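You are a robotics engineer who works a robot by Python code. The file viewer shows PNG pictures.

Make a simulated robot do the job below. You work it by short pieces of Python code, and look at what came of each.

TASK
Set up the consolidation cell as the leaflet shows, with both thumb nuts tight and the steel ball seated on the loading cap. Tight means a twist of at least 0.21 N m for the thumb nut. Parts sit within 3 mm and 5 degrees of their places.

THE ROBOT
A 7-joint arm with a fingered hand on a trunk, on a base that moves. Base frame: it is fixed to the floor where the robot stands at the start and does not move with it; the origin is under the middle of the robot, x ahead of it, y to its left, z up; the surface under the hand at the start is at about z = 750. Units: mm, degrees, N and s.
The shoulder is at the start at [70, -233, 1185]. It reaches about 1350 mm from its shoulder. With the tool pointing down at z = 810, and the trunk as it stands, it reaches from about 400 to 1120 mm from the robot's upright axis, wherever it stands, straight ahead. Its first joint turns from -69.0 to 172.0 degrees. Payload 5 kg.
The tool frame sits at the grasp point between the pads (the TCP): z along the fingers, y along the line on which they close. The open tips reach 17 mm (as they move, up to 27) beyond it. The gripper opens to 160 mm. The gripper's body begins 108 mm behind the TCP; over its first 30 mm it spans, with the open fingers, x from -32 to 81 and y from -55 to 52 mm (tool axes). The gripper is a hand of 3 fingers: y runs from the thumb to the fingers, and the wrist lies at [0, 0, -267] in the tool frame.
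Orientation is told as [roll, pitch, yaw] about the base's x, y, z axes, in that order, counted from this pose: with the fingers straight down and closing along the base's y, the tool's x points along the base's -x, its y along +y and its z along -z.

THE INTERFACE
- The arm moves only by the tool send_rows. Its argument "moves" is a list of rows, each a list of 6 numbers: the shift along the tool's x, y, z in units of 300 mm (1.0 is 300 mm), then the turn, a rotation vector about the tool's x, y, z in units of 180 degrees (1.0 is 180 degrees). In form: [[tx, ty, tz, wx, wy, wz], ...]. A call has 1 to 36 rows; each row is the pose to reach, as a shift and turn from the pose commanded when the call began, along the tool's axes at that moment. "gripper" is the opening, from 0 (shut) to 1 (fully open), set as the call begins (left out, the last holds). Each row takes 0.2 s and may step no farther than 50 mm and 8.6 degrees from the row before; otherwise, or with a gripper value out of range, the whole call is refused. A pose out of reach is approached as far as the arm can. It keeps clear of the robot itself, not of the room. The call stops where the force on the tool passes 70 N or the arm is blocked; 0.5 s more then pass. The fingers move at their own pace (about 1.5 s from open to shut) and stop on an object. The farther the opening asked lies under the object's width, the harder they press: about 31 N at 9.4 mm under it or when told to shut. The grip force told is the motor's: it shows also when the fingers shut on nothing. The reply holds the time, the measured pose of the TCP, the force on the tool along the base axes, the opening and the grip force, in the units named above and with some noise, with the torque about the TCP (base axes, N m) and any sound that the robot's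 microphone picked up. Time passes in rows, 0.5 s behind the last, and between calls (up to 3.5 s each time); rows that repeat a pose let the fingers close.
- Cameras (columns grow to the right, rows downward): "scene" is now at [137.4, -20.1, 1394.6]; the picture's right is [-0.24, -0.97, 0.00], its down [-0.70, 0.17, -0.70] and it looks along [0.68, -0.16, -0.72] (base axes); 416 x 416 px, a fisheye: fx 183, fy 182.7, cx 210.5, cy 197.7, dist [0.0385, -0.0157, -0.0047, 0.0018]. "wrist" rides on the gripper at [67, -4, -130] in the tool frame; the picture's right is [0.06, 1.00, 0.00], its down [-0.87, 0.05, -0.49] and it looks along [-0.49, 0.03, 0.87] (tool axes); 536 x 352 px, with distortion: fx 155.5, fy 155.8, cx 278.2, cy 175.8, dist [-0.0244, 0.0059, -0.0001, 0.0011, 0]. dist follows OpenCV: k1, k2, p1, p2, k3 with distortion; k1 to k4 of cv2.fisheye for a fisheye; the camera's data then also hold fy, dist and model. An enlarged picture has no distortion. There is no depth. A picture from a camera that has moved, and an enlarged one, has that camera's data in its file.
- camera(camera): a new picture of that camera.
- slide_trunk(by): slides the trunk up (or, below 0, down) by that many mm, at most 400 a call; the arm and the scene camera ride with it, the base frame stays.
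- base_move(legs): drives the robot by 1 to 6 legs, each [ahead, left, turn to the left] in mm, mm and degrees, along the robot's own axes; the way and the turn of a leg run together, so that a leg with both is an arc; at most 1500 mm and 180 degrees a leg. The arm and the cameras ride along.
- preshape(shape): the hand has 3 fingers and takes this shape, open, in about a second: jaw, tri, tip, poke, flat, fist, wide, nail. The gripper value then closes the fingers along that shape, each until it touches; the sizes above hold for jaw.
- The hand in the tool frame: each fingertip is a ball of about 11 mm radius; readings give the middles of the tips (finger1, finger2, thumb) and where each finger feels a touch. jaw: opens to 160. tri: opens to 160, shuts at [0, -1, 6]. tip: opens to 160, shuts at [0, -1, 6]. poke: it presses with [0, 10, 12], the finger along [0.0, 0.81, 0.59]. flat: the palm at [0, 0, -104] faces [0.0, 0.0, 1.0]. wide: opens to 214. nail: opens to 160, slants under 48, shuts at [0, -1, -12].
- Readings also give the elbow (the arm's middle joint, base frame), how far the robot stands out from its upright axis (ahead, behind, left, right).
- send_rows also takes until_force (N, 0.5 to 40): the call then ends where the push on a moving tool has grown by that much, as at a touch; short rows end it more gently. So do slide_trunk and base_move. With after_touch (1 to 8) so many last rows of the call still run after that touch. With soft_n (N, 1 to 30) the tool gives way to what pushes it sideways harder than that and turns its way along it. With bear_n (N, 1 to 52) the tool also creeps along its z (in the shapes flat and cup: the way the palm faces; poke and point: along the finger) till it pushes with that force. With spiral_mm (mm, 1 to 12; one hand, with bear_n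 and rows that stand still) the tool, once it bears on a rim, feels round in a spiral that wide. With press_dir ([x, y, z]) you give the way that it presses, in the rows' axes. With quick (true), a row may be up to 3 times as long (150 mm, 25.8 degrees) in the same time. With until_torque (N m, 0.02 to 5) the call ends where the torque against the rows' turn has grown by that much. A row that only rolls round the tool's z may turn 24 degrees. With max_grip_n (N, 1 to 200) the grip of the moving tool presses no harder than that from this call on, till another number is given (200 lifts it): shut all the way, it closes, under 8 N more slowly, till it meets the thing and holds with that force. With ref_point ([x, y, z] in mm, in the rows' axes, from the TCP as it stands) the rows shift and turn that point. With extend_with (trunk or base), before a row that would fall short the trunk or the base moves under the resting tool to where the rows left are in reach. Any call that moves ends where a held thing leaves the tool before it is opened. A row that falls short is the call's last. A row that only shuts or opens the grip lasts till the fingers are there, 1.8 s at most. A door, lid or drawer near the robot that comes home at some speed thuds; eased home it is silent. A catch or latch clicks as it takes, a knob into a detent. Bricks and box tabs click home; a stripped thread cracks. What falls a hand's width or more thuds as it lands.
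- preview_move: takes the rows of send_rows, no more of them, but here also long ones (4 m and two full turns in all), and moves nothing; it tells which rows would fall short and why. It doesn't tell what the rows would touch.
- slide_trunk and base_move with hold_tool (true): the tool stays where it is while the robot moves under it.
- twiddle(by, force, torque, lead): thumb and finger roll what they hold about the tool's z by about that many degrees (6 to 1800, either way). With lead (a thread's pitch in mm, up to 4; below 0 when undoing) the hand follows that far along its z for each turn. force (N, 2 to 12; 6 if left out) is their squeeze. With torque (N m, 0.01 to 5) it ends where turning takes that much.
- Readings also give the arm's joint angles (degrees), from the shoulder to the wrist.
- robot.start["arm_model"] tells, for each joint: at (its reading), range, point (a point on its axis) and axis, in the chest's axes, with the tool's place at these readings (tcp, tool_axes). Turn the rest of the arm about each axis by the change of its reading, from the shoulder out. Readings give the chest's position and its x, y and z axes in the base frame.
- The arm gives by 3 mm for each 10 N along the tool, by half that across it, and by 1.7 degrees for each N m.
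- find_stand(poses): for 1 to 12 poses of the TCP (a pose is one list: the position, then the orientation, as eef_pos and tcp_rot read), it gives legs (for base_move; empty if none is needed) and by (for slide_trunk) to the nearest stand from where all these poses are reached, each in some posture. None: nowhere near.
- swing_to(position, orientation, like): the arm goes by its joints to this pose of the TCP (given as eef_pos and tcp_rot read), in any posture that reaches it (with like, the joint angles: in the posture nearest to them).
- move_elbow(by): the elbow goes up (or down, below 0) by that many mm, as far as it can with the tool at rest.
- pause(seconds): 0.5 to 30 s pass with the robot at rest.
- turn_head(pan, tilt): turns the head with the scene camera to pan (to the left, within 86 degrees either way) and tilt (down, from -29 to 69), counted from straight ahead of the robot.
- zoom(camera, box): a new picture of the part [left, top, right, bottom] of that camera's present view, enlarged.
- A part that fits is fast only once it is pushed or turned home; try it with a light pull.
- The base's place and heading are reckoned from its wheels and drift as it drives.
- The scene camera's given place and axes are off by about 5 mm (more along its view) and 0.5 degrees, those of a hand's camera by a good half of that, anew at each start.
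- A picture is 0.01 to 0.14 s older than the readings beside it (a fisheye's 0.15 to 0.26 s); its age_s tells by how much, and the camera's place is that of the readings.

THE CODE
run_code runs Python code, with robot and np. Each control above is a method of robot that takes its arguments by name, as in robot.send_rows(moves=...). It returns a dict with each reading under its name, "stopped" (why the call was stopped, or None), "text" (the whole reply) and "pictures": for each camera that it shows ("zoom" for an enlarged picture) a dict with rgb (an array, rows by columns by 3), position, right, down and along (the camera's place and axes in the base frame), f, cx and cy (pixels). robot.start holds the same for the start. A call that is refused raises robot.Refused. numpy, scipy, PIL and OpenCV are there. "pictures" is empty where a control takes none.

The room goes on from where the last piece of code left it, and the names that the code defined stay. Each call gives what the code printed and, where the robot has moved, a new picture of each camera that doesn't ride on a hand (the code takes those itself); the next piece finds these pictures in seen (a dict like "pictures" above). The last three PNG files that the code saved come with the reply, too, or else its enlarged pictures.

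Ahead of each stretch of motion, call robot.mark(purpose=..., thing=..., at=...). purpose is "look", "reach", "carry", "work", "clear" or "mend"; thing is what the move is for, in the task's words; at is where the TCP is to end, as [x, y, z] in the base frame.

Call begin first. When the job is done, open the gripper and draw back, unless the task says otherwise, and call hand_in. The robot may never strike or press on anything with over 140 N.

Request:
begin()

```text
The code runs in /workdir/runs/start0.
time_s: 0.0
eef_pos: [622.1, 309.1, 1021.4]
tcp_rot: [-0.1, 0.2, 0.0]
contact_force: [-0.4, 0.5, -0.4]
moment: [0.01, 0.0, 0.01]
width: 159.8
grasp_force: 0.2
shape: jaw
fingertips: [[15.7, 89.7, 7.0], [-15.1, 90.2, 7.2], [0.0, -92.0, 4.8]]
joint angles: [113.7, -7.8, -93.6, 88.5, -83.7, 23.5, 96.8]
elbow: [578.9, -120.3, 1402.7]
trunk travel left (down, up): [-575.0, 365.0]
robot x, y, heading: [-0.0, 2.3, 0.1]
stands out: [675.0, 280.0, 411.0, 311.0]
chest position: [5.2, -0.4, 1184.7]
chest axes: [[1.0, 0.0, -0.0046], [0.0, 1.0, 0.0003], [0.0046, -0.0003, 1.0]]
head pan, tilt: [-13.6, 45.6]
at 0 s; pictures: scene
```

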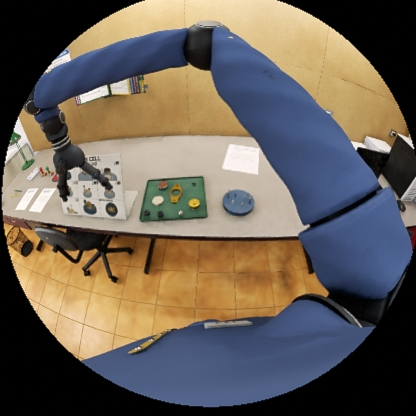

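```python
from PIL import Image
import json
print({k:(v if k!='pictures' else None) for k,v in robot.start.items()})
def save(p,name,scale=1):
    im=Image.fromarray(np.asarray(p['rgb']).astype(np.uint8))
    if scale!=1: im=im.resize((int(im.width*scale),int(im.height*scale)),Image.LANCZOS)
    im.save(name)
def info(p): return {k:v for k,v in p.items() if k!='rgb'}
z1=robot.zoom(camera='scene',box=[55,145,135,225])['pictures']['zoom']
z2=robot.zoom(camera='scene',box=[135,160,215,240])['pictures']['zoom']
z3=robot.zoom(camera='scene',box=[205,170,275,240])['pictures']['zoom']
for z in (z1,z2,z3): print(info(z),z['rgb'].shape)
save(z1,'a.png');save(z2,'b.png');save(z3,'c.png')
```

```text
{'stopped': None, 'text': 'time_s: 0.0\neef_pos: [622.1, 309.1, 1021.4]\ntcp_rot: [-0.1, 0.2, 0.0]\ncontact_force: [-0.4, 0.5, -0.4]\nmoment: [0.01, 0.0, 0.01]\nwidth: 159.8\ngrasp_force: 0.2\nshape: jaw\nfingertips: [[15.7, 89.7, 7.0], [-15.1, 90.2, 7.2], [0.0, -92.0, 4.8]]\njoint angles: [113.7, -7.8, -93.6, 88.5, -83.7, 23.5, 96.8]\nelbow: [578.9, -120.3, 1402.7]\ntrunk travel left (down, up): [-575.0, 365.0]\nrobot x, y, heading: [-0.0, 2.3, 0.1]\nstands out: [675.0, 280.0, 411.0, 311.0]\nchest position: [5.2, -0.4, 1184.7]\nchest axes: [[1.0, 0.0, -0.0046], [0.0, 1.0, 0.0003], [0.0046, -0.0003, 1.0]]\nhead pan, tilt: [-13.6, 45.6]', 'time_s': 0.0, 'eef_pos': [622.1, 309.1, 1021.4], 'tcp_rot': [-0.1, 0.2, 0.0], 'contact_force': [-0.4, 0.5, -0.4], 'moment': [0.01, 0.0, 0.01], 'width': 159.8, 'grasp_force': 0.2, 'shape': 'jaw', 'fingertips': [[15.7, 89.7, 7.0], [-15.1, 90.2, 7.2], [0.0, -92.0, 4.8]], 'joint angles': [113.7, -7.8, -93.6, 88.5, -83.7, 23.5, 96.8], 'elbow': [578.9, -120.3, 1402.7], 'trunk travel left (down, up)': [-575.0, 365.0], 'robot x, y, heading': [-0.0, 2.3, 0.1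], 'stands out': [675.0, 280.0, 411.0, 311.0], 'chest position': [5.2, -0.4, 1184.7], 'chest axes': [[1.0, 0.0, -0.0046], [0.0, 1.0, 0.0003], [0.0046, -0.0003, 1.0]], 'head pan, tilt': [-13.6, 45.6], 'pictures': None, 'arm_model': {'at': [113.74, -7.76, -93.56, 88.53, -83.71, 23.47, 96.85], 'range': [[-66.0, 170.0], [-23.0, 147.0], [-147.0, 147.0], [2.0, 144.0], [-84.0, 84.0], [-115.0, 115.0], [-172.0, 172.0]], 'point': [[64.6, -144.9, 0.9], [64.6, -232.8, 0.9], [217.1, -210.0, 68.8], [569.3, -119.7, 223.0], [571.9, 305.3, 195.2], [609.8, 309.7, 109.1], [610.3, 309.7, 54.1]], 'axis': [[0.0, -1.0, 0.0003], [0.4067, -0.0003, -0.9136], [0.9052, 0.1351, 0.403], [-0.4136, 0.0619, 0.9084], [0.9074, 0.1097, 0.4057], [-0.1194, 0.9929, -0.0015], [0.0082, -0.0005, -1.0]], 'slides': [False, False, False, False, False, False, False], 'tcp': [612.0, 309.6, -157.6], 'tool_axes': [[-1.0, -0.0001, -0.0082], [-0.0001, 1.0, -0.0005], [0.0082, -0.0005, -1.0]]}}
{'position': array([ 137.4,  -20.1, 1394.6]), 'right': array([-2.357e-01, -9.718e-01,  7.000e-04]), 'down': array([-0.697 ,  0.1685, -0.697 ]), 'along': array([ 0.6772, -0.1648, -0.7171]), 'f': 584.5, 'cx': 670.4, 'cy': 264.2, 'age_s': 0.17} (416, 416, 3)
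{'position': array([ 137.4,  -20.1, 1394.6]), 'right': array([-2.357e-01, -9.718e-01,  7.000e-04]), 'down': array([-0.697 ,  0.1685, -0.697 ]), 'along': array([ 0.6772, -0.1648, -0.7171]), 'f': 888.0, 'cx': 393.2, 'cy': 195.6, 'age_s': 0.17} (416, 416, 3)
{'position': array([ 137.4,  -20.1, 1394.6]), 'right': array([-2.357e-01, -9.718e-01,  7.000e-04]), 'down': array([-0.697 ,  0.1685, -0.697 ]), 'along': array([ 0.6772, -0.1648, -0.7171]), 'f': 1031.2, 'cx': 31.6, 'cy': 163.6, 'age_s': 0.17} (416, 416, 3)
at 0 s; pictures: a.png, b.png, c.png
```

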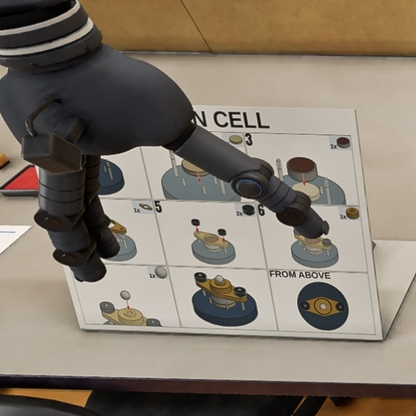

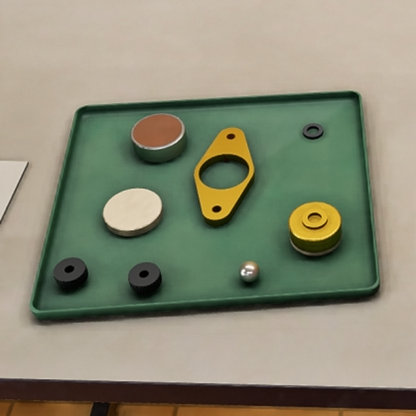

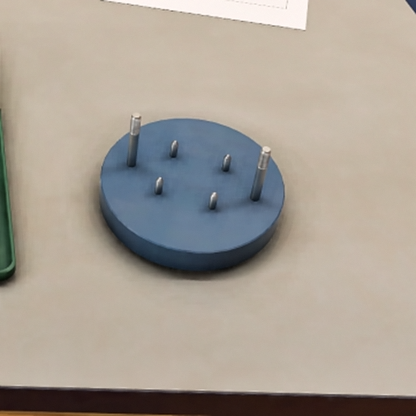

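```python
r=robot.camera(camera='wrist')
w=r['pictures']['wrist']; print(info(w))
save(w,'a.png',2)
z1=robot.zoom(camera='scene',box=[90,165,130,205])['pictures']['zoom']
z2=robot.zoom(camera='scene',box=[62,183,102,223])['pictures']['zoom']
save(z1,'b.png',2);save(z2,'c.png',2)
```

```text
{'position': array([ 555.7,  306.5, 1152. ]), 'right': array([-0.0619,  0.9981,  0.0013]), 'down': array([0.8696, 0.0532, 0.4909]), 'along': array([ 0.4898,  0.0315, -0.8712]), 'f': 155.5, 'cx': 278.2, 'cy': 175.8, 'fy': 155.8, 'dist': array([-0.0244,  0.0059, -0.0001,  0.0011,  0.    ]), 'model': 'radial', 'age_s': 0.038}
at 0 s; pictures: a.png, b.png, c.png
```

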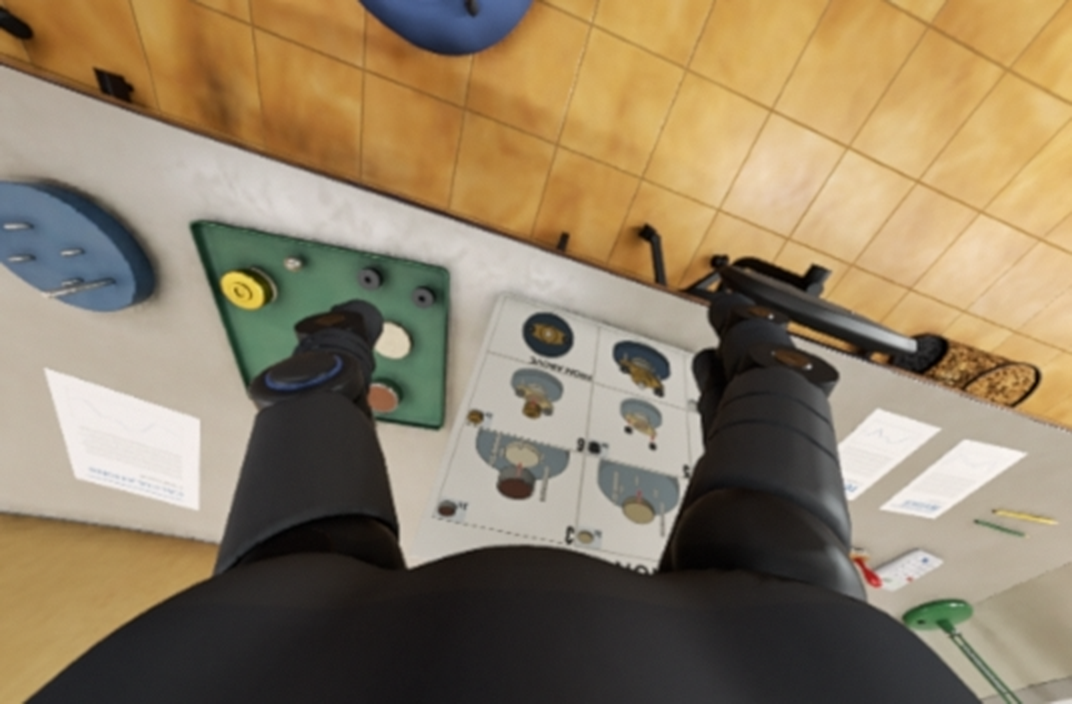

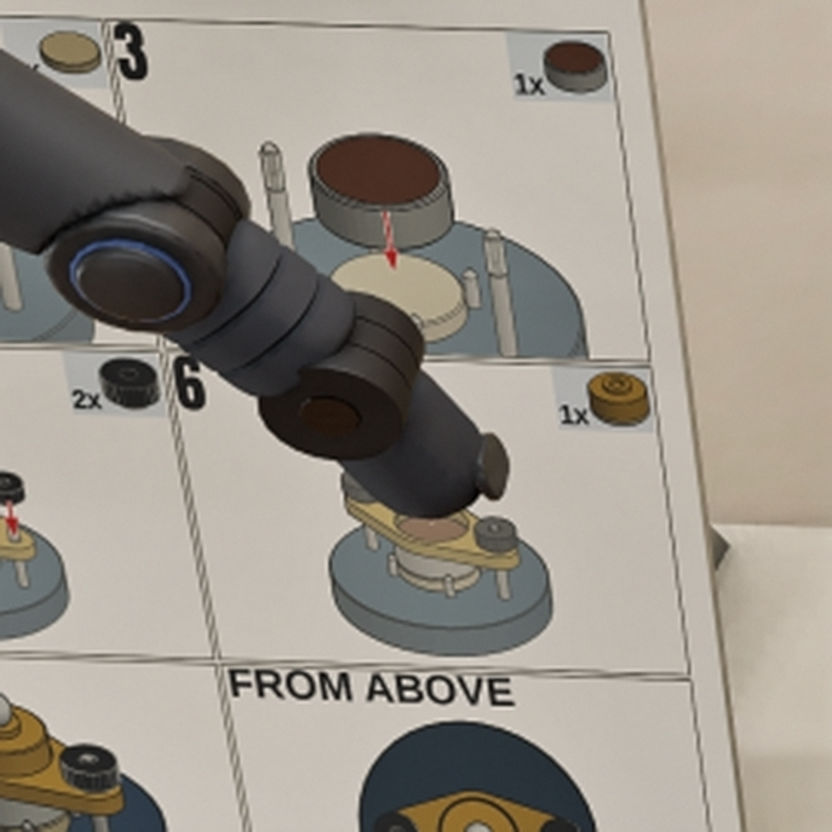

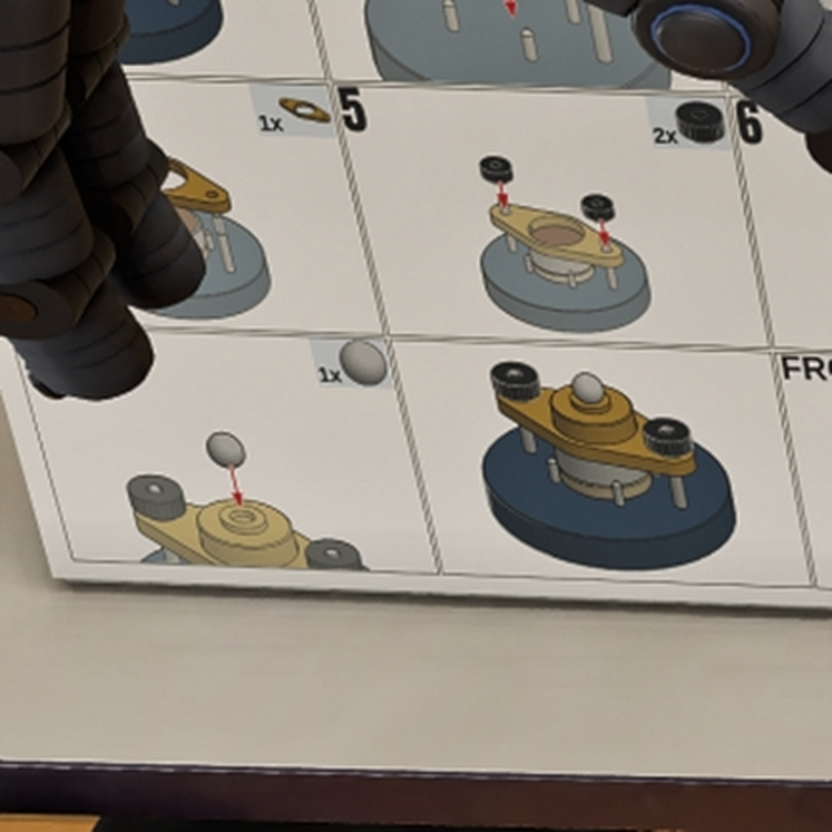

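```python
def zoom(cam,box,name=None,scale=2):
    z=robot.zoom(camera=cam,box=box)['pictures']['zoom']
    if name: save(z,name,scale)
    return z
Z={}
Z['l1']=zoom('wrist',[210,140,360,290],'a.png')
Z['t1']=zoom('scene',[148,176,188,216],'b.png')
Z['t2']=zoom('scene',[170,176,210,216],'c.png')
for k in Z: print(k,info(Z[k]),Z[k]['rgb'].shape)
```

```text
l1 {'position': array([ 555.7,  306.5, 1152. ]), 'right': array([-0.0619,  0.9981,  0.0013]), 'down': array([0.8696, 0.0532, 0.4909]), 'along': array([ 0.4898,  0.0315, -0.8712]), 'f': 359.3, 'cx': 252.3, 'cy': 83.0, 'age_s': 0.038} (351, 536, 3)
t1 {'position': array([ 137.4,  -20.1, 1394.6]), 'right': array([-2.357e-01, -9.718e-01,  7.000e-04]), 'down': array([-0.697 ,  0.1685, -0.697 ]), 'along': array([ 0.6772, -0.1648, -0.7171]), 'f': 1551.9, 'cx': 579.1, 'cy': 222.9, 'age_s': 0.17} (416, 416, 3)
t2 {'position': array([ 137.4,  -20.1, 1394.6]), 'right': array([-2.357e-01, -9.718e-01,  7.000e-04]), 'down': array([-0.697 ,  0.1685, -0.697 ]), 'along': array([ 0.6772, -0.1648, -0.7171]), 'f': 1551.9, 'cx': 384.6, 'cy': 222.9, 'age_s': 0.17} (416, 416, 3)
at 0 s; pictures: a.png, b.png, c.png
```

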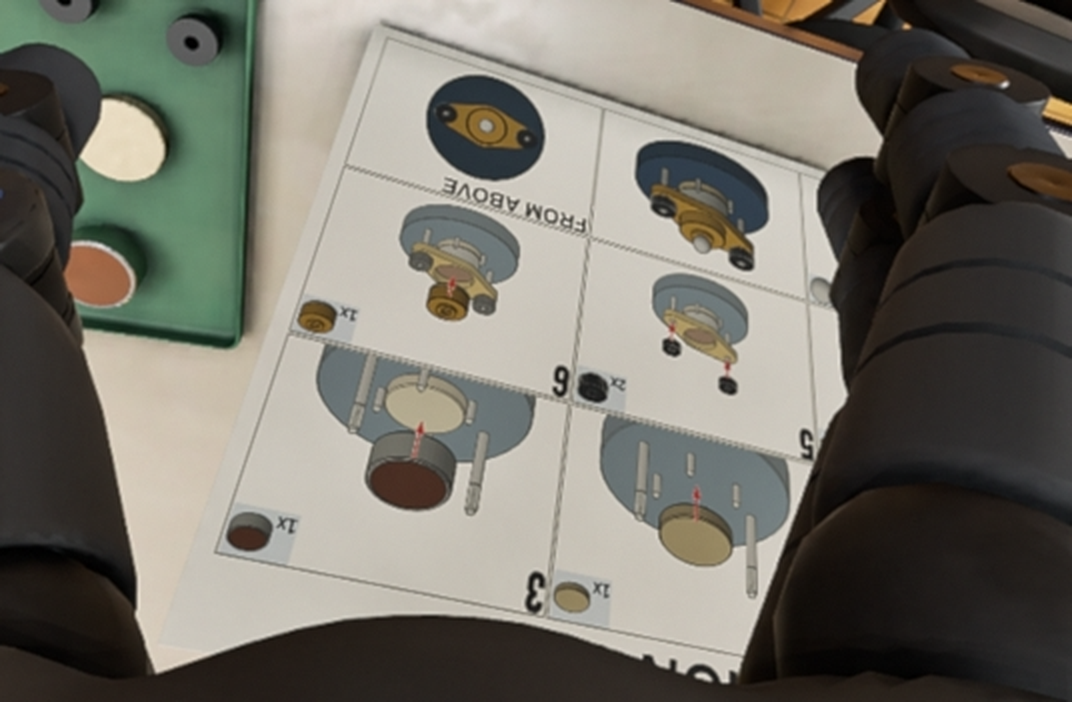

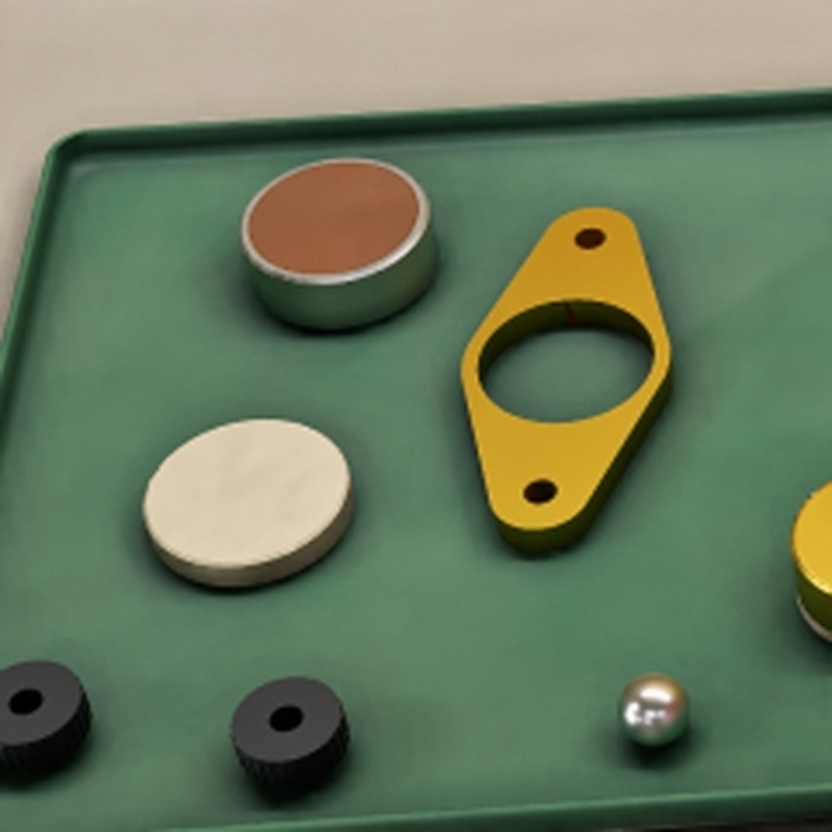

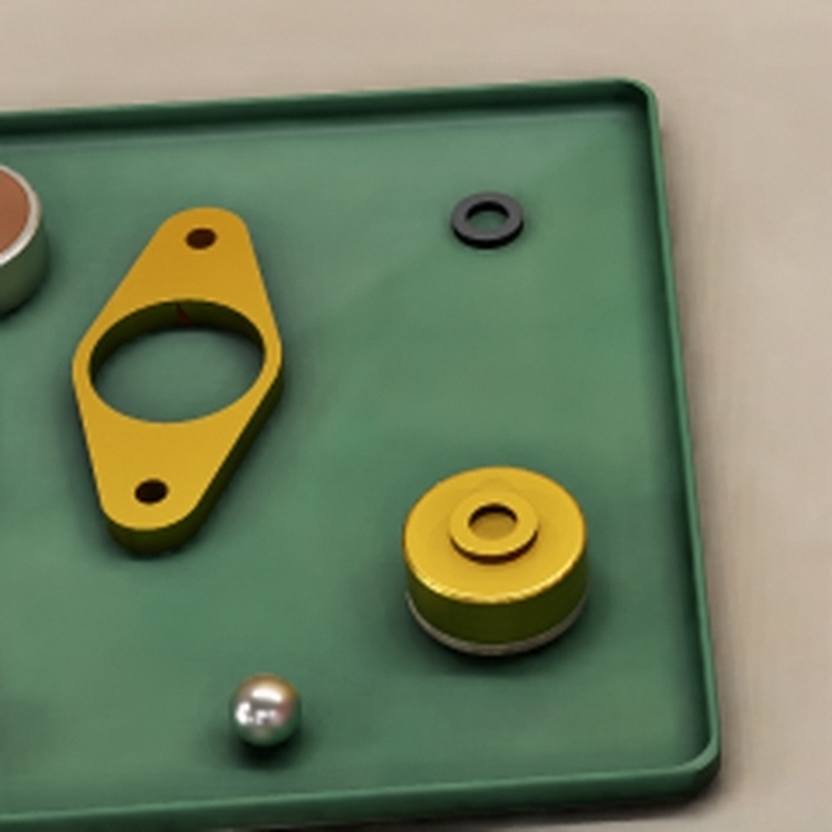

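```python
def ray(p,u,v):
    d=np.array(p['along'])+np.array(p['right'])*(u-p['cx'])/p['f']+np.array(p['down'])*(v-p['cy'])/p['f']
    return np.array(p['position'],float),d/np.linalg.norm(d)
def onz(p,u,v,z):
    o,d=ray(p,u,v); return o+d*(z-o[2])/d[2]
def proj(p,X):
    X=np.asarray(X,float)-np.array(p['position'])
    a=X@np.array(p['along'])
    return np.stack([p['cx']+p['f']*(X@np.array(p['right']))/a,p['cy']+p['f']*(X@np.array(p['down']))/a],-1)
def tri(rays):
    A=np.zeros((3,3));b=np.zeros(3)
    for o,d in rays:
        M=np.eye(3)-np.outer(d,d);A+=M;b+=M@o
    X=np.linalg.solve(A,b)
    return X,[float(np.linalg.norm(np.cross(X-o,d))) for o,d in rays]
Z['b']=zoom('scene',[218,183,258,223],'a.png')
Z['wt']=zoom('wrist',[90,100,230,220],'b.png')
Z['wb']=zoom('wrist',[0,80,90,165],'c.png')
for k in ['b','wt','wb']: print(k,info(Z[k]),Z[k]['rgb'].shape)
```

```text
b {'position': array([ 137.4,  -20.1, 1394.6]), 'right': array([-2.357e-01, -9.718e-01,  7.000e-04]), 'down': array([-0.697 ,  0.1685, -0.697 ]), 'along': array([ 0.6772, -0.1648, -0.7171]), 'f': 1551.9, 'cx': -30.3, 'cy': 161.5, 'age_s': 0.17} (416, 416, 3)
wt {'position': array([ 555.7,  306.5, 1152. ]), 'right': array([-0.0619,  0.9981,  0.0013]), 'down': array([0.8696, 0.0532, 0.4909]), 'along': array([ 0.4898,  0.0315, -0.8712]), 'f': 443.2, 'cx': 613.2, 'cy': 221.6, 'age_s': 0.038} (351, 536, 3)
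wb {'position': array([ 555.7,  306.5, 1152. ]), 'right': array([-0.0619,  0.9981,  0.0013]), 'down': array([0.8696, 0.0532, 0.4909]), 'along': array([ 0.4898,  0.0315, -0.8712]), 'f': 624.2, 'cx': 1143.6, 'cy': 394.8, 'age_s': 0.038} (351, 536, 3)
at 0 s; pictures: a.png, b.png, c.png
```

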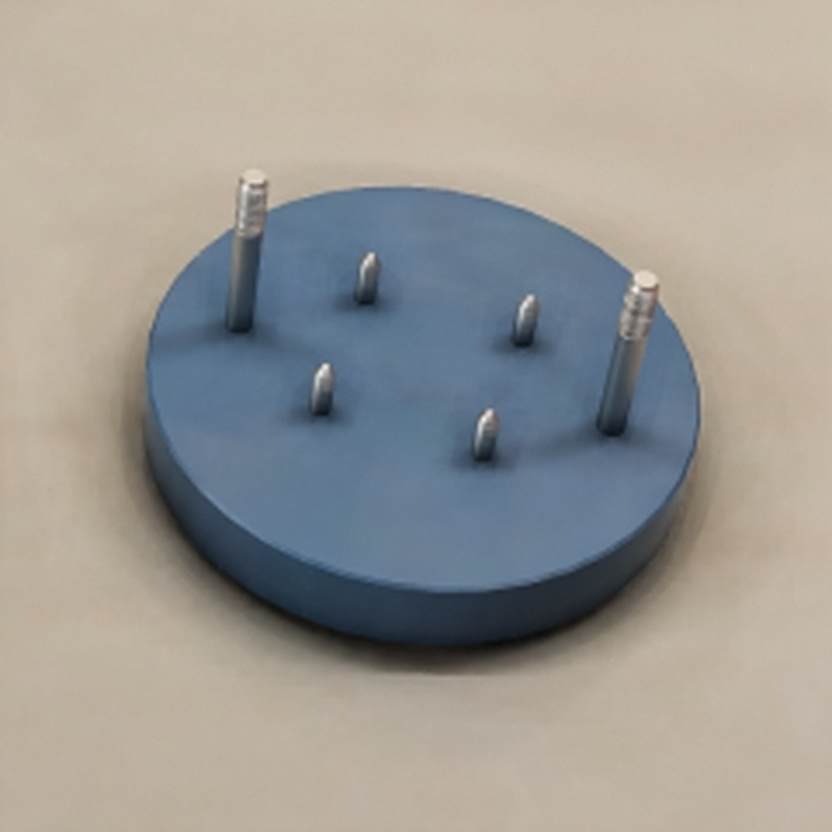

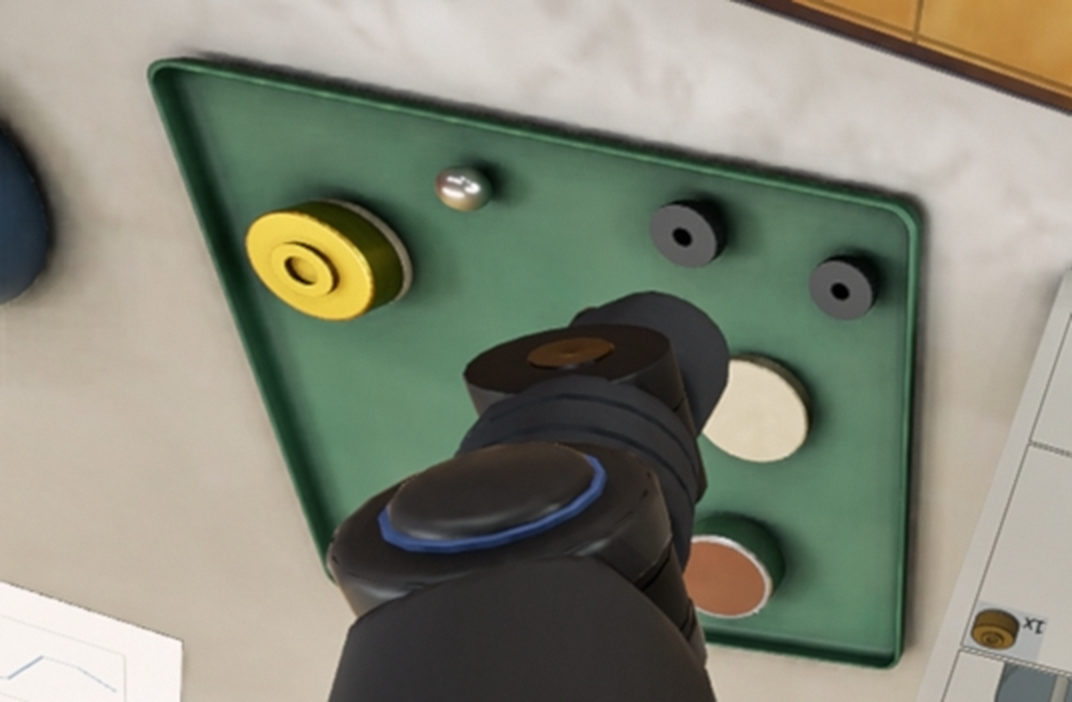

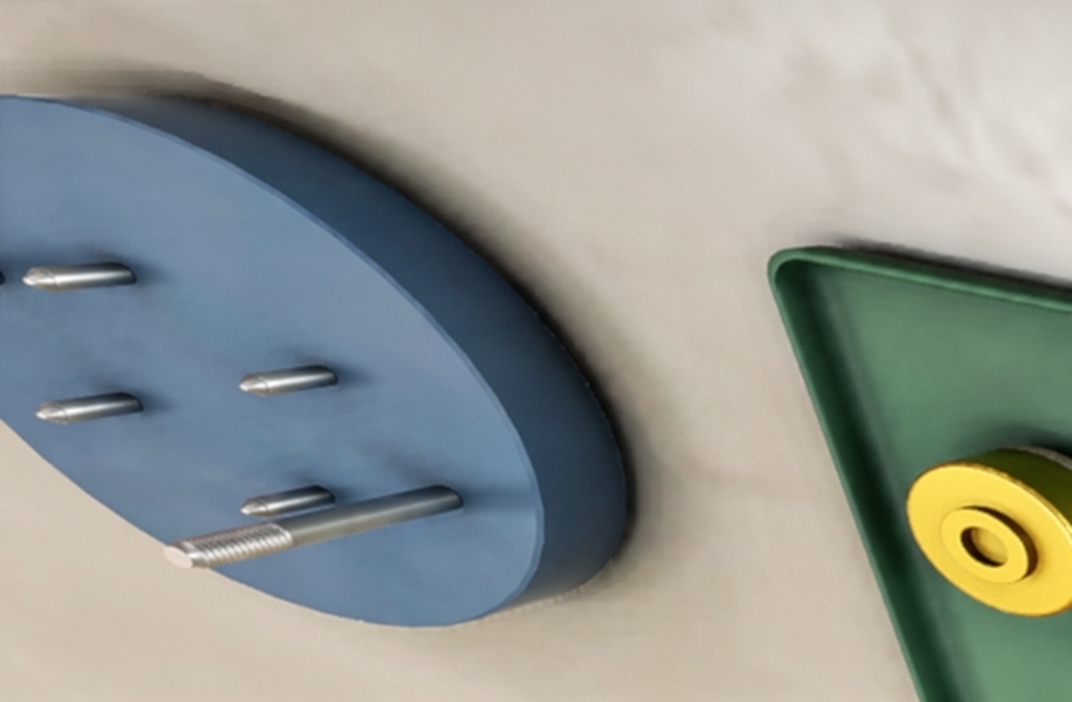

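```python
np.set_printoptions(precision=1,suppress=True,linewidth=150)
def R2(k,u,v,s=2): return ray(Z[k],(u+0.5)/s-0.5,(v+0.5)/s-0.5)
pairs={'nut1':(('t1',26,701),('wt',840,290)),'nut2':(('t1',287,717),('wt',682,236)),'ball':(('t1',653,709),('wt',462,187)),
'capTop':(('t2',493,521),('wt',304,265)),'capTop2':(('t2',493,521),('wb',983,543)),
'studLtop':(('b',254,176),('wb',178,557)),'studLbase':(('b',239,326),('wb',447,497)),
'pinA':(('b',372,254),('wb',243,509)),'pinB':(('b',326,365),('wb',241,385)),'pinC':(('b',531,296),('wb',38,412)),'pinD':(('b',490,410),('wb',24,279))}
for k,(a,b) in pairs.items(): print(k,*tri([R2(*a),R2(*b)]))
def oz(k,u,v,z,s=2): return onz(Z[k],(u+0.5)/s-0.5,(v+0.5)/s-0.5,z)
```

```text
nut1 [700.6 143.1 775.5] [0.9970618463288106, 0.9970618463287222]
nut2 [680.5  78.2 774.3] [0.9358077758618386, 0.9358077758618049]
ball [666.3 -13.5 768.5] [0.5863949762097325, 0.5863949762097748]
capTop [700.9 -80.7 784.8] [2.145661404714307, 2.145661404714011]
capTop2 [701.3 -81.1 785.5] [1.2311787140683346, 1.2311787140682773]
studLtop [ 698.3 -241.6  834.9] [0.6627410442117305, 0.6627410442116928]
studLbase [ 698.  -241.5  779.3] [0.1408151639399532, 0.14081516394012816]
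pinA [ 699.4 -278.9  796.2] [0.8130661893576873, 0.8130661893575657]
pinB [ 662.7 -253.3  796.2] [0.6065612510936544, 0.6065612510937306]
pinC [ 674.  -315.5  796.1] [0.7551392946447717, 0.7551392946447297]
pinD [ 637.4 -289.9  796.3] [0.35714008167060535, 0.3571400816706449]
at 0 s; pictures: none, as the robot has not moved
```

```python
from scipy.optimize import least_squares
import cv2
def circ(P):
    P=np.array(P)[:,:2]
    A=np.c_[2*P,np.ones(len(P))];s=np.linalg.lstsq(A,(P**2).sum(1),rcond=None)[0]
    r=np.sqrt(s[2]+s[0]**2+s[1]**2);return s[:2],r,np.std(np.linalg.norm(P-s[:2],axis=1))
def circk(k,pts,z,s=2): return circ([oz(k,u,v,z,s) for u,v in pts])
for z in (764,766,768):
  print('stone',z,circk('t1',[(144,508),(262,419),(351,482),(232,568),(180,446),(325,435),(320,538),(165,548)],z), circk('wt',[(808,420),(765,461),(745,358),(790,380),(720,446)],z))
for z in (775,778,781):
  print('ring',z,circk('t1',[(242,232),(345,158),(431,208),(325,283),(275,178),(405,172),(400,258),(265,268)],z), circk('wt',[(772,585),(730,617),(715,535),(755,550),(697,609)],z))
print('plate holes',oz('t1',590,238,768),oz('t1',540,491,768), circk('t1',[(478,372),(570,299),(654,350),(560,422)],768))
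print('plate outer',oz('t1',461,378,768),oz('t1',671,350,768),oz('t1',598,207,768),oz('t1',535,529,768))
print('cap',circk('t2',[(403,540),(497,466),(586,530),(492,602)],781),circk('t2',[(449,525),(495,489),(539,522),(493,557)],785),circk('t2',[(468,522),(493,503),(518,520),(493,540)],785))
print('nut',circk('t1',[(232,724),(293,676),(346,715),(286,763)],774.5),circk('t1',[(269,718),(288,704),(305,716),(286,730)],774.5))
print('base',circk('b',[(147,362),(400,186),(700,420),(450,591),(250,220),(600,240),(640,530),(230,500)],779.3))
print('studR',oz('b',611,430,779.3),oz('b',646,277,834.9))
print('washer',oz('t2',487,216,760))
print('tray',oz('t2',640,82,768),oz('t2',715,770,768),oz('t1',55,135,768))
Z['s1']=zoom('scene',[150,190,170,210],'a.png')
Z['s2']=zoom('scene',[168,182,190,206],'b.png')
Z['s3']=zoom('scene',[185,192,205,212],'c.png')
```

```text
stone 764 (array([775.4,  86.3]), np.float64(28.556217180383474), np.float64(0.36782203798921753)) (array([769.4,  85. ]), np.float64(28.60708130075269), np.float64(0.34310676661564643))
stone 766 (array([773.4,  86. ]), np.float64(28.46564877828465), np.float64(0.3666554600063345)) (array([768.3,  86.1]), np.float64(28.45962211880133), np.float64(0.3413381750350612))
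stone 768 (array([771.4,  85.6]), np.float64(28.375080376194763), np.float64(0.36548888202350593)) (array([767.2,  87.3]), np.float64(28.31216293683413), np.float64(0.3395695834545173))
ring 775 (array([872.9,  54.7]), np.float64(27.993622986087964), np.float64(0.4338065194651012)) (array([865.1,  54.9]), np.float64(28.23585454205796), np.float64(0.7548331825277967))
ring 778 (array([869.3,  54.4]), np.float64(27.858082526190238), np.float64(0.4317061005523411)) (array([862.7,  56.9]), np.float64(28.011166044382364), np.float64(0.7488265524274916))
ring 781 (array([865.8,  54. ]), np.float64(27.722542066264648), np.float64(0.42960568163955687)) (array([860.2,  58.9]), np.float64(27.786477546713957), np.float64(0.7428199223275194))
plate holes [854.4 -18.3 768. ] [752.7   6.9 768. ] (array([803.6,  -5.7]), np.float64(25.421631427388867), np.float64(0.15498117999290964))
plate outer [802.9  24.5 768. ] [800.3 -35.7 768. ] [867.9 -22.2 768. ] [738.6   9.7 768. ]
cap (array([702.8, -81.7]), np.float64(24.64897841850143), np.float64(0.13766656092288826)) (array([702.7, -81.8]), np.float64(12.205790173795002), np.float64(0.18957003946695597)) (array([703.3, -81.6]), np.float64(6.7177690145319495), np.float64(0.039174372797429864))
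nut (array([680.6,  77.3]), np.float64(14.437415352160574), np.float64(0.027462337142029964)) (array([681.4,  77.8]), np.float64(4.4507594764658505), np.float64(0.11892694293071988))
base (array([ 669. , -285.8]), np.float64(74.68205591548347), np.float64(1.1814541280779904))
studR [ 637.6 -326.7  779.3] [ 639.7 -327.8  834.9]
washer [ 853.  -104.8  760. ]
tray [ 895.7 -162.1  768. ] [ 620.3 -123.3  768. ] [941.6 138.5 768. ]
at 0 s; pictures: a.png, b.png, c.png
```

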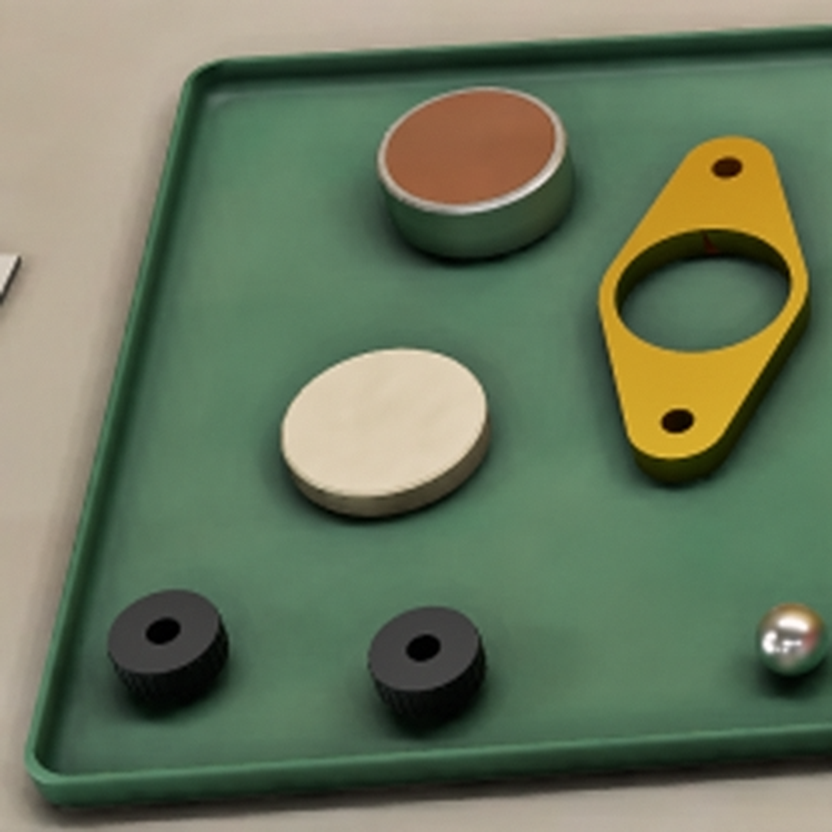

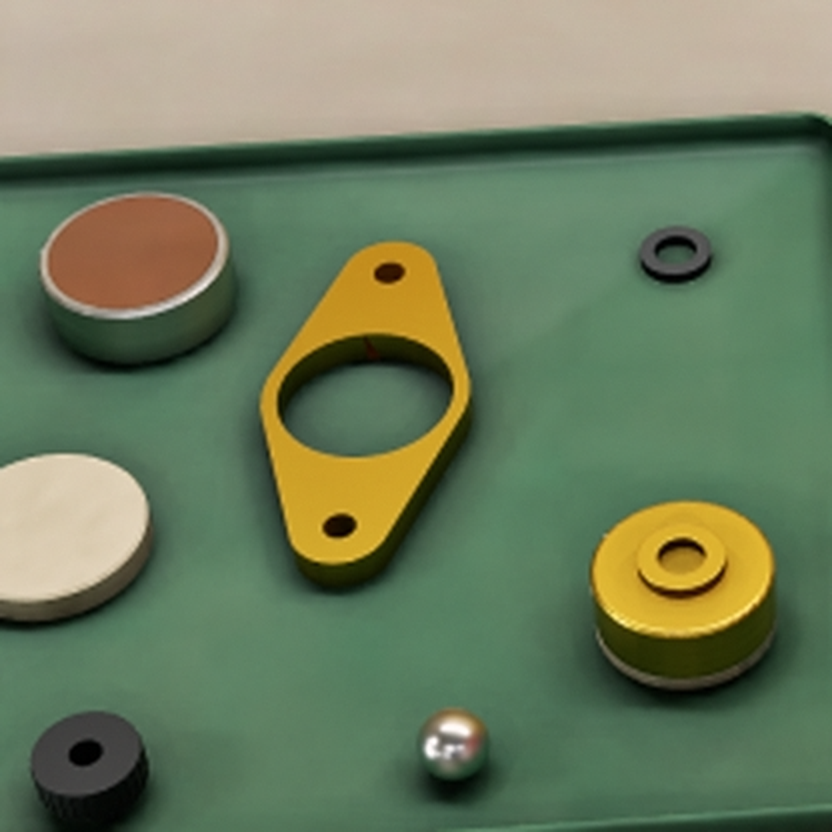

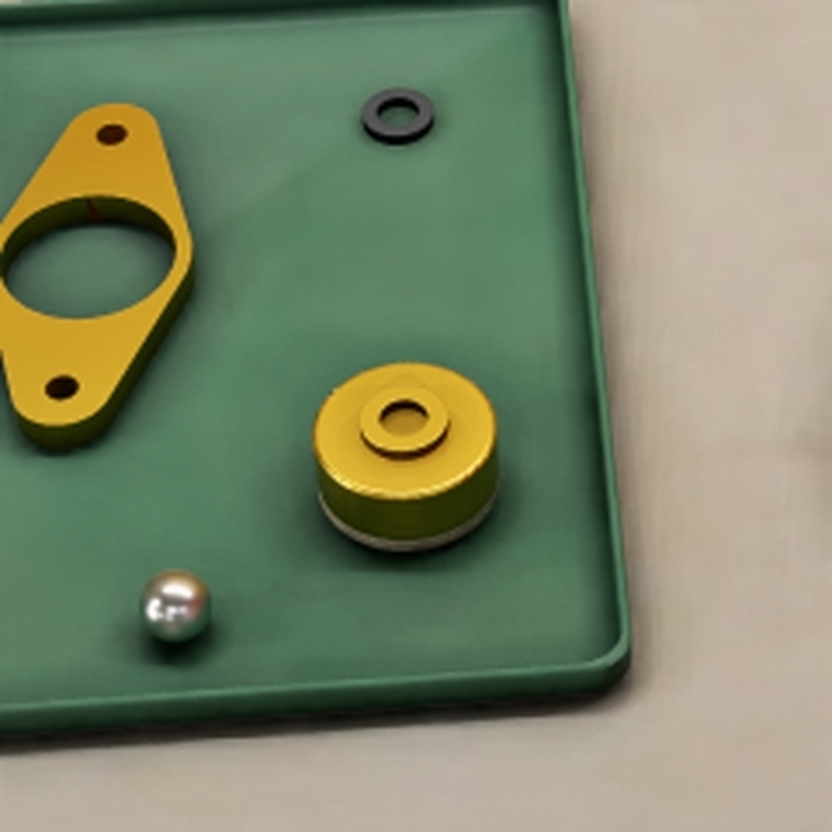

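```python
Z['l0']=zoom('scene',[55,145,135,225])
print('leaf BR',tri([R2('l0',383,340,1),R2('l1',383,27)]))
print('leaf TR',tri([R2('l0',356,108,1),R2('l1',160,645)]))
Z['f1']=zoom('scene',[92,168,122,198],'a.png')
Z['f2']=zoom('scene',[50,175,80,205],'b.png')
Z['f3']=zoom('wrist',[320,130,430,220],'c.png')
from scipy.spatial.transform import Rotation as Rot
R0=np.diag([-1.,1,-1])
def Rof(rpy): return Rot.from_euler('xyz',rpy,degrees=True).as_matrix()@R0
print(Rof([-0.1,0.2,0.0]).round(4).tolist())
```

```text
leaf BR (array([692.2, 245.1, 755.9]), [0.8263545629230161, 0.8263545629230613])
leaf TR (array([ 837.5,  201.4, 1015.6]), [3.0348104936268157, 3.0348104936266567])
[[-1.0, -0.0, -0.0035], [0.0, 1.0, -0.0017], [0.0035, -0.0017, -1.0]]
at 0 s; pictures: a.png, b.png, c.png
```

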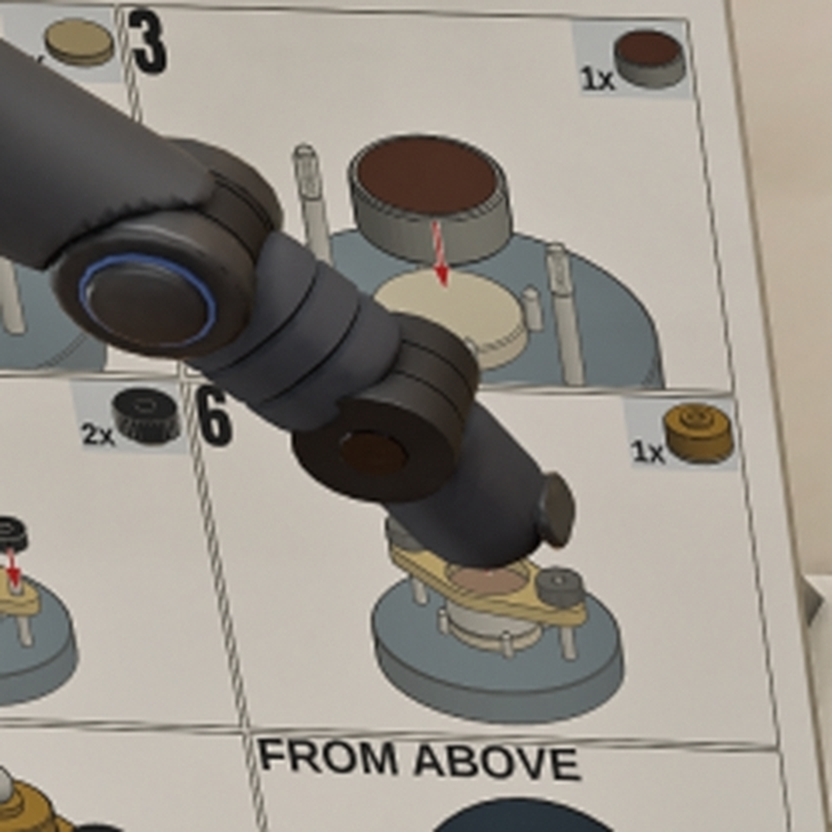

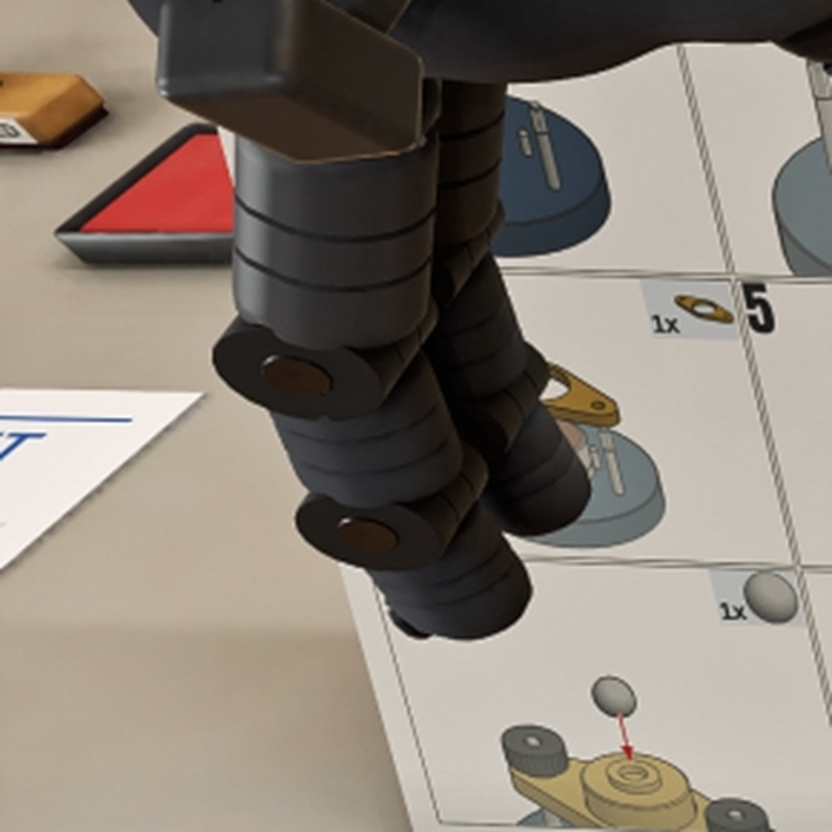

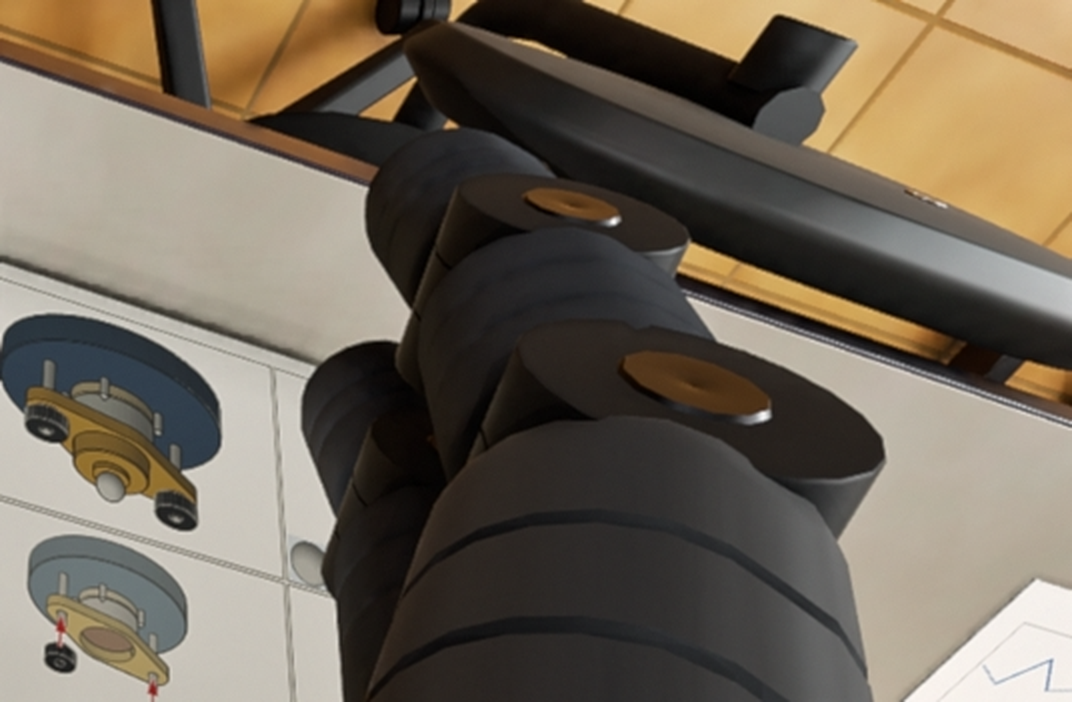

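```python
from scipy.spatial.transform import Slerp
S={'r':robot.start}
def cur():
    r=S['r'];return np.array(r['eef_pos'],float),Rof(r['tcp_rot'])
def Ry(yaw): return Rof([0,0,yaw])
def rel(p,R,p0,R0_):
    return list(R0_.T@(np.asarray(p,float)-p0)/300)+list(Rot.from_matrix(R0_.T@R).as_rotvec()/np.pi)
def path_rows(way,R1=None,v=42,w=7.5,start=None,rot_span=(0,1),blend=25,ease=True,nmin=1):
    # flowing path through way points (corners rounded), turning on the way
    p0,Rs=start or cur()
    pts=[p0]+[np.asarray(q,float) for q in way]
    dense=[pts[0]]
    for i in range(1,len(pts)-1):
        a,b,c=pts[i-1],pts[i],pts[i+1]
        la,lc=np.linalg.norm(b-a),np.linalg.norm(c-b)
        d=min(blend,la*0.49,lc*0.49)
        A=b+(a-b)/la*d;C=b+(c-b)/lc*d
        for t in np.linspace(0,1,12): dense.append((1-t)**2*A+2*t*(1-t)*b+t*t*C)
    dense.append(pts[-1]);dense=np.array(dense)
    s=np.r_[0,np.cumsum(np.linalg.norm(np.diff(dense,axis=0),axis=1))];L=s[-1]
    R1=Rs if R1 is None else R1
    rv=Rot.from_matrix(Rs.T@R1).as_rotvec()
    for n in range(nmin,37):
        t=np.arange(n+1)/n
        u=(0.55*(3*t**2-2*t**3)+0.45*t) if (ease and n>2) else t
        P=np.stack([np.interp(u*L,s,dense[:,k]) for k in range(3)],1) if L>1e-6 else np.repeat(p0[None],n+1,0)
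        f=np.clip((u-rot_span[0])/(rot_span[1]-rot_span[0]),0,1)
        if np.linalg.norm(np.diff(P,axis=0),axis=1).max()<=v and np.degrees(np.linalg.norm(rv))*np.diff(f).max()<=w: break
    return [list(Rs.T@(P[i]-p0)/300)+list(rv*f[i]/np.pi) for i in range(1,n+1)]
def brief(r):
    keys=['time_s','stopped','eef_pos','tcp_rot','contact_force','moment','width','grasp_force','fingertips','joint angles']
    print({k:r.get(k) for k in keys})
    known=('time_s','eef_pos','tcp_rot','contact_force','moment','width','grasp_force','shape','fingertips','joint angles','elbow','trunk travel','robot x','stands out','chest','head pan')
    for l in r['text'].split('\n'):
        if not l.startswith(known): print('   >',l)
def send(rows,**k):
    r=robot.send_rows(moves=[[float(x) for x in q] for q in rows],**k);S['r']=r;brief(r);return r
def go(way,R1=None,pk={},**k): return send(path_rows(way,R1,**pk),**k)
def tipsW():
    p,R=cur();return np.array([p+R@np.array(t) for t in S['r']['fingertips']])
rows=path_rows([[740,130,920],[769,86,850]],Ry(55.4));print(len(rows))
print(robot.preview_move(moves=rows)['text'])
p0,Rs=cur()
print(robot.preview_move(moves=[rel([769,86,790],Ry(55.4),p0,Rs),rel([668,-284,810],Ry(55.4),p0,Rs),rel([864,55,790],Ry(55.4),p0,Rs),rel([803,-6,790],Ry(-14),p0,Rs),rel([700,143,790],Ry(0),p0,Rs),rel([639,-327,850],Ry(55),p0,Rs)])['text'])
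```

```text
10
every row is in reach
fingertips at the last pose, as now bent (base frame): [[685.0, 125.0, 843.0], [702.0, 150.0, 844.0], [844.0, 34.0, 846.0]]
every row is in reach
fingertips at the last pose, as now bent (base frame): [[556.0, -287.0, 842.0], [573.0, -263.0, 843.0], [713.0, -379.0, 845.0]]
at 0 s; pictures: scene
```

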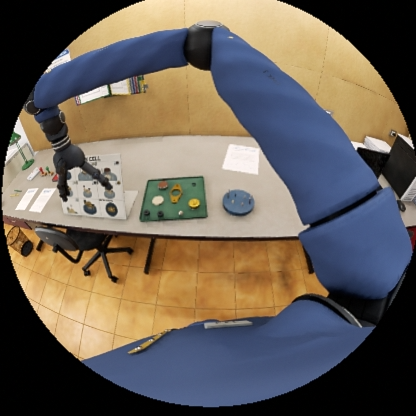

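```python
robot.mark(purpose='reach',thing='porous stone',at=[769,86,783])
r=go([[735,125,925],[769,86,835]],Ry(55.4),pk=dict(blend=60),gripper=0.48)
w=robot.camera(camera='wrist')['pictures']['wrist'];save(w,'a.png',2);print(info(w))
Z['L']=zoom('scene',[58,150,130,222],'b.png',2)
```

```text
{'time_s': 3.4, 'stopped': None, 'eef_pos': [768.2, 86.5, 834.7], 'tcp_rot': [-0.2, -0.3, 55.3], 'contact_force': [0.3, 0.1, -0.1], 'moment': [-0.02, -0.04, -0.02], 'width': 76.4, 'grasp_force': 0.0, 'fingertips': [[14.0, 48.4, 6.4], [-15.0, 50.2, 5.6], [0.5, -50.5, 5.6]], 'joint angles': [113.2, 6.5, -122.7, 94.2, -58.5, 20.3, 31.6]}
   > joints allow a turn about the tool's z of: [150.0, -210.0]
{'position': array([733.4,  30. , 964.8]), 'right': array([-0.9,  0.5, -0. ]), 'down': array([0.4, 0.7, 0.5]), 'along': array([ 0.3,  0.4, -0.9]), 'f': 155.5, 'cx': 278.2, 'cy': 175.8, 'fy': 155.8, 'dist': array([-0.,  0., -0.,  0.,  0.]), 'model': 'radial', 'age_s': 0.05}
at 3 s; pictures: scene, a.png, b.png
```

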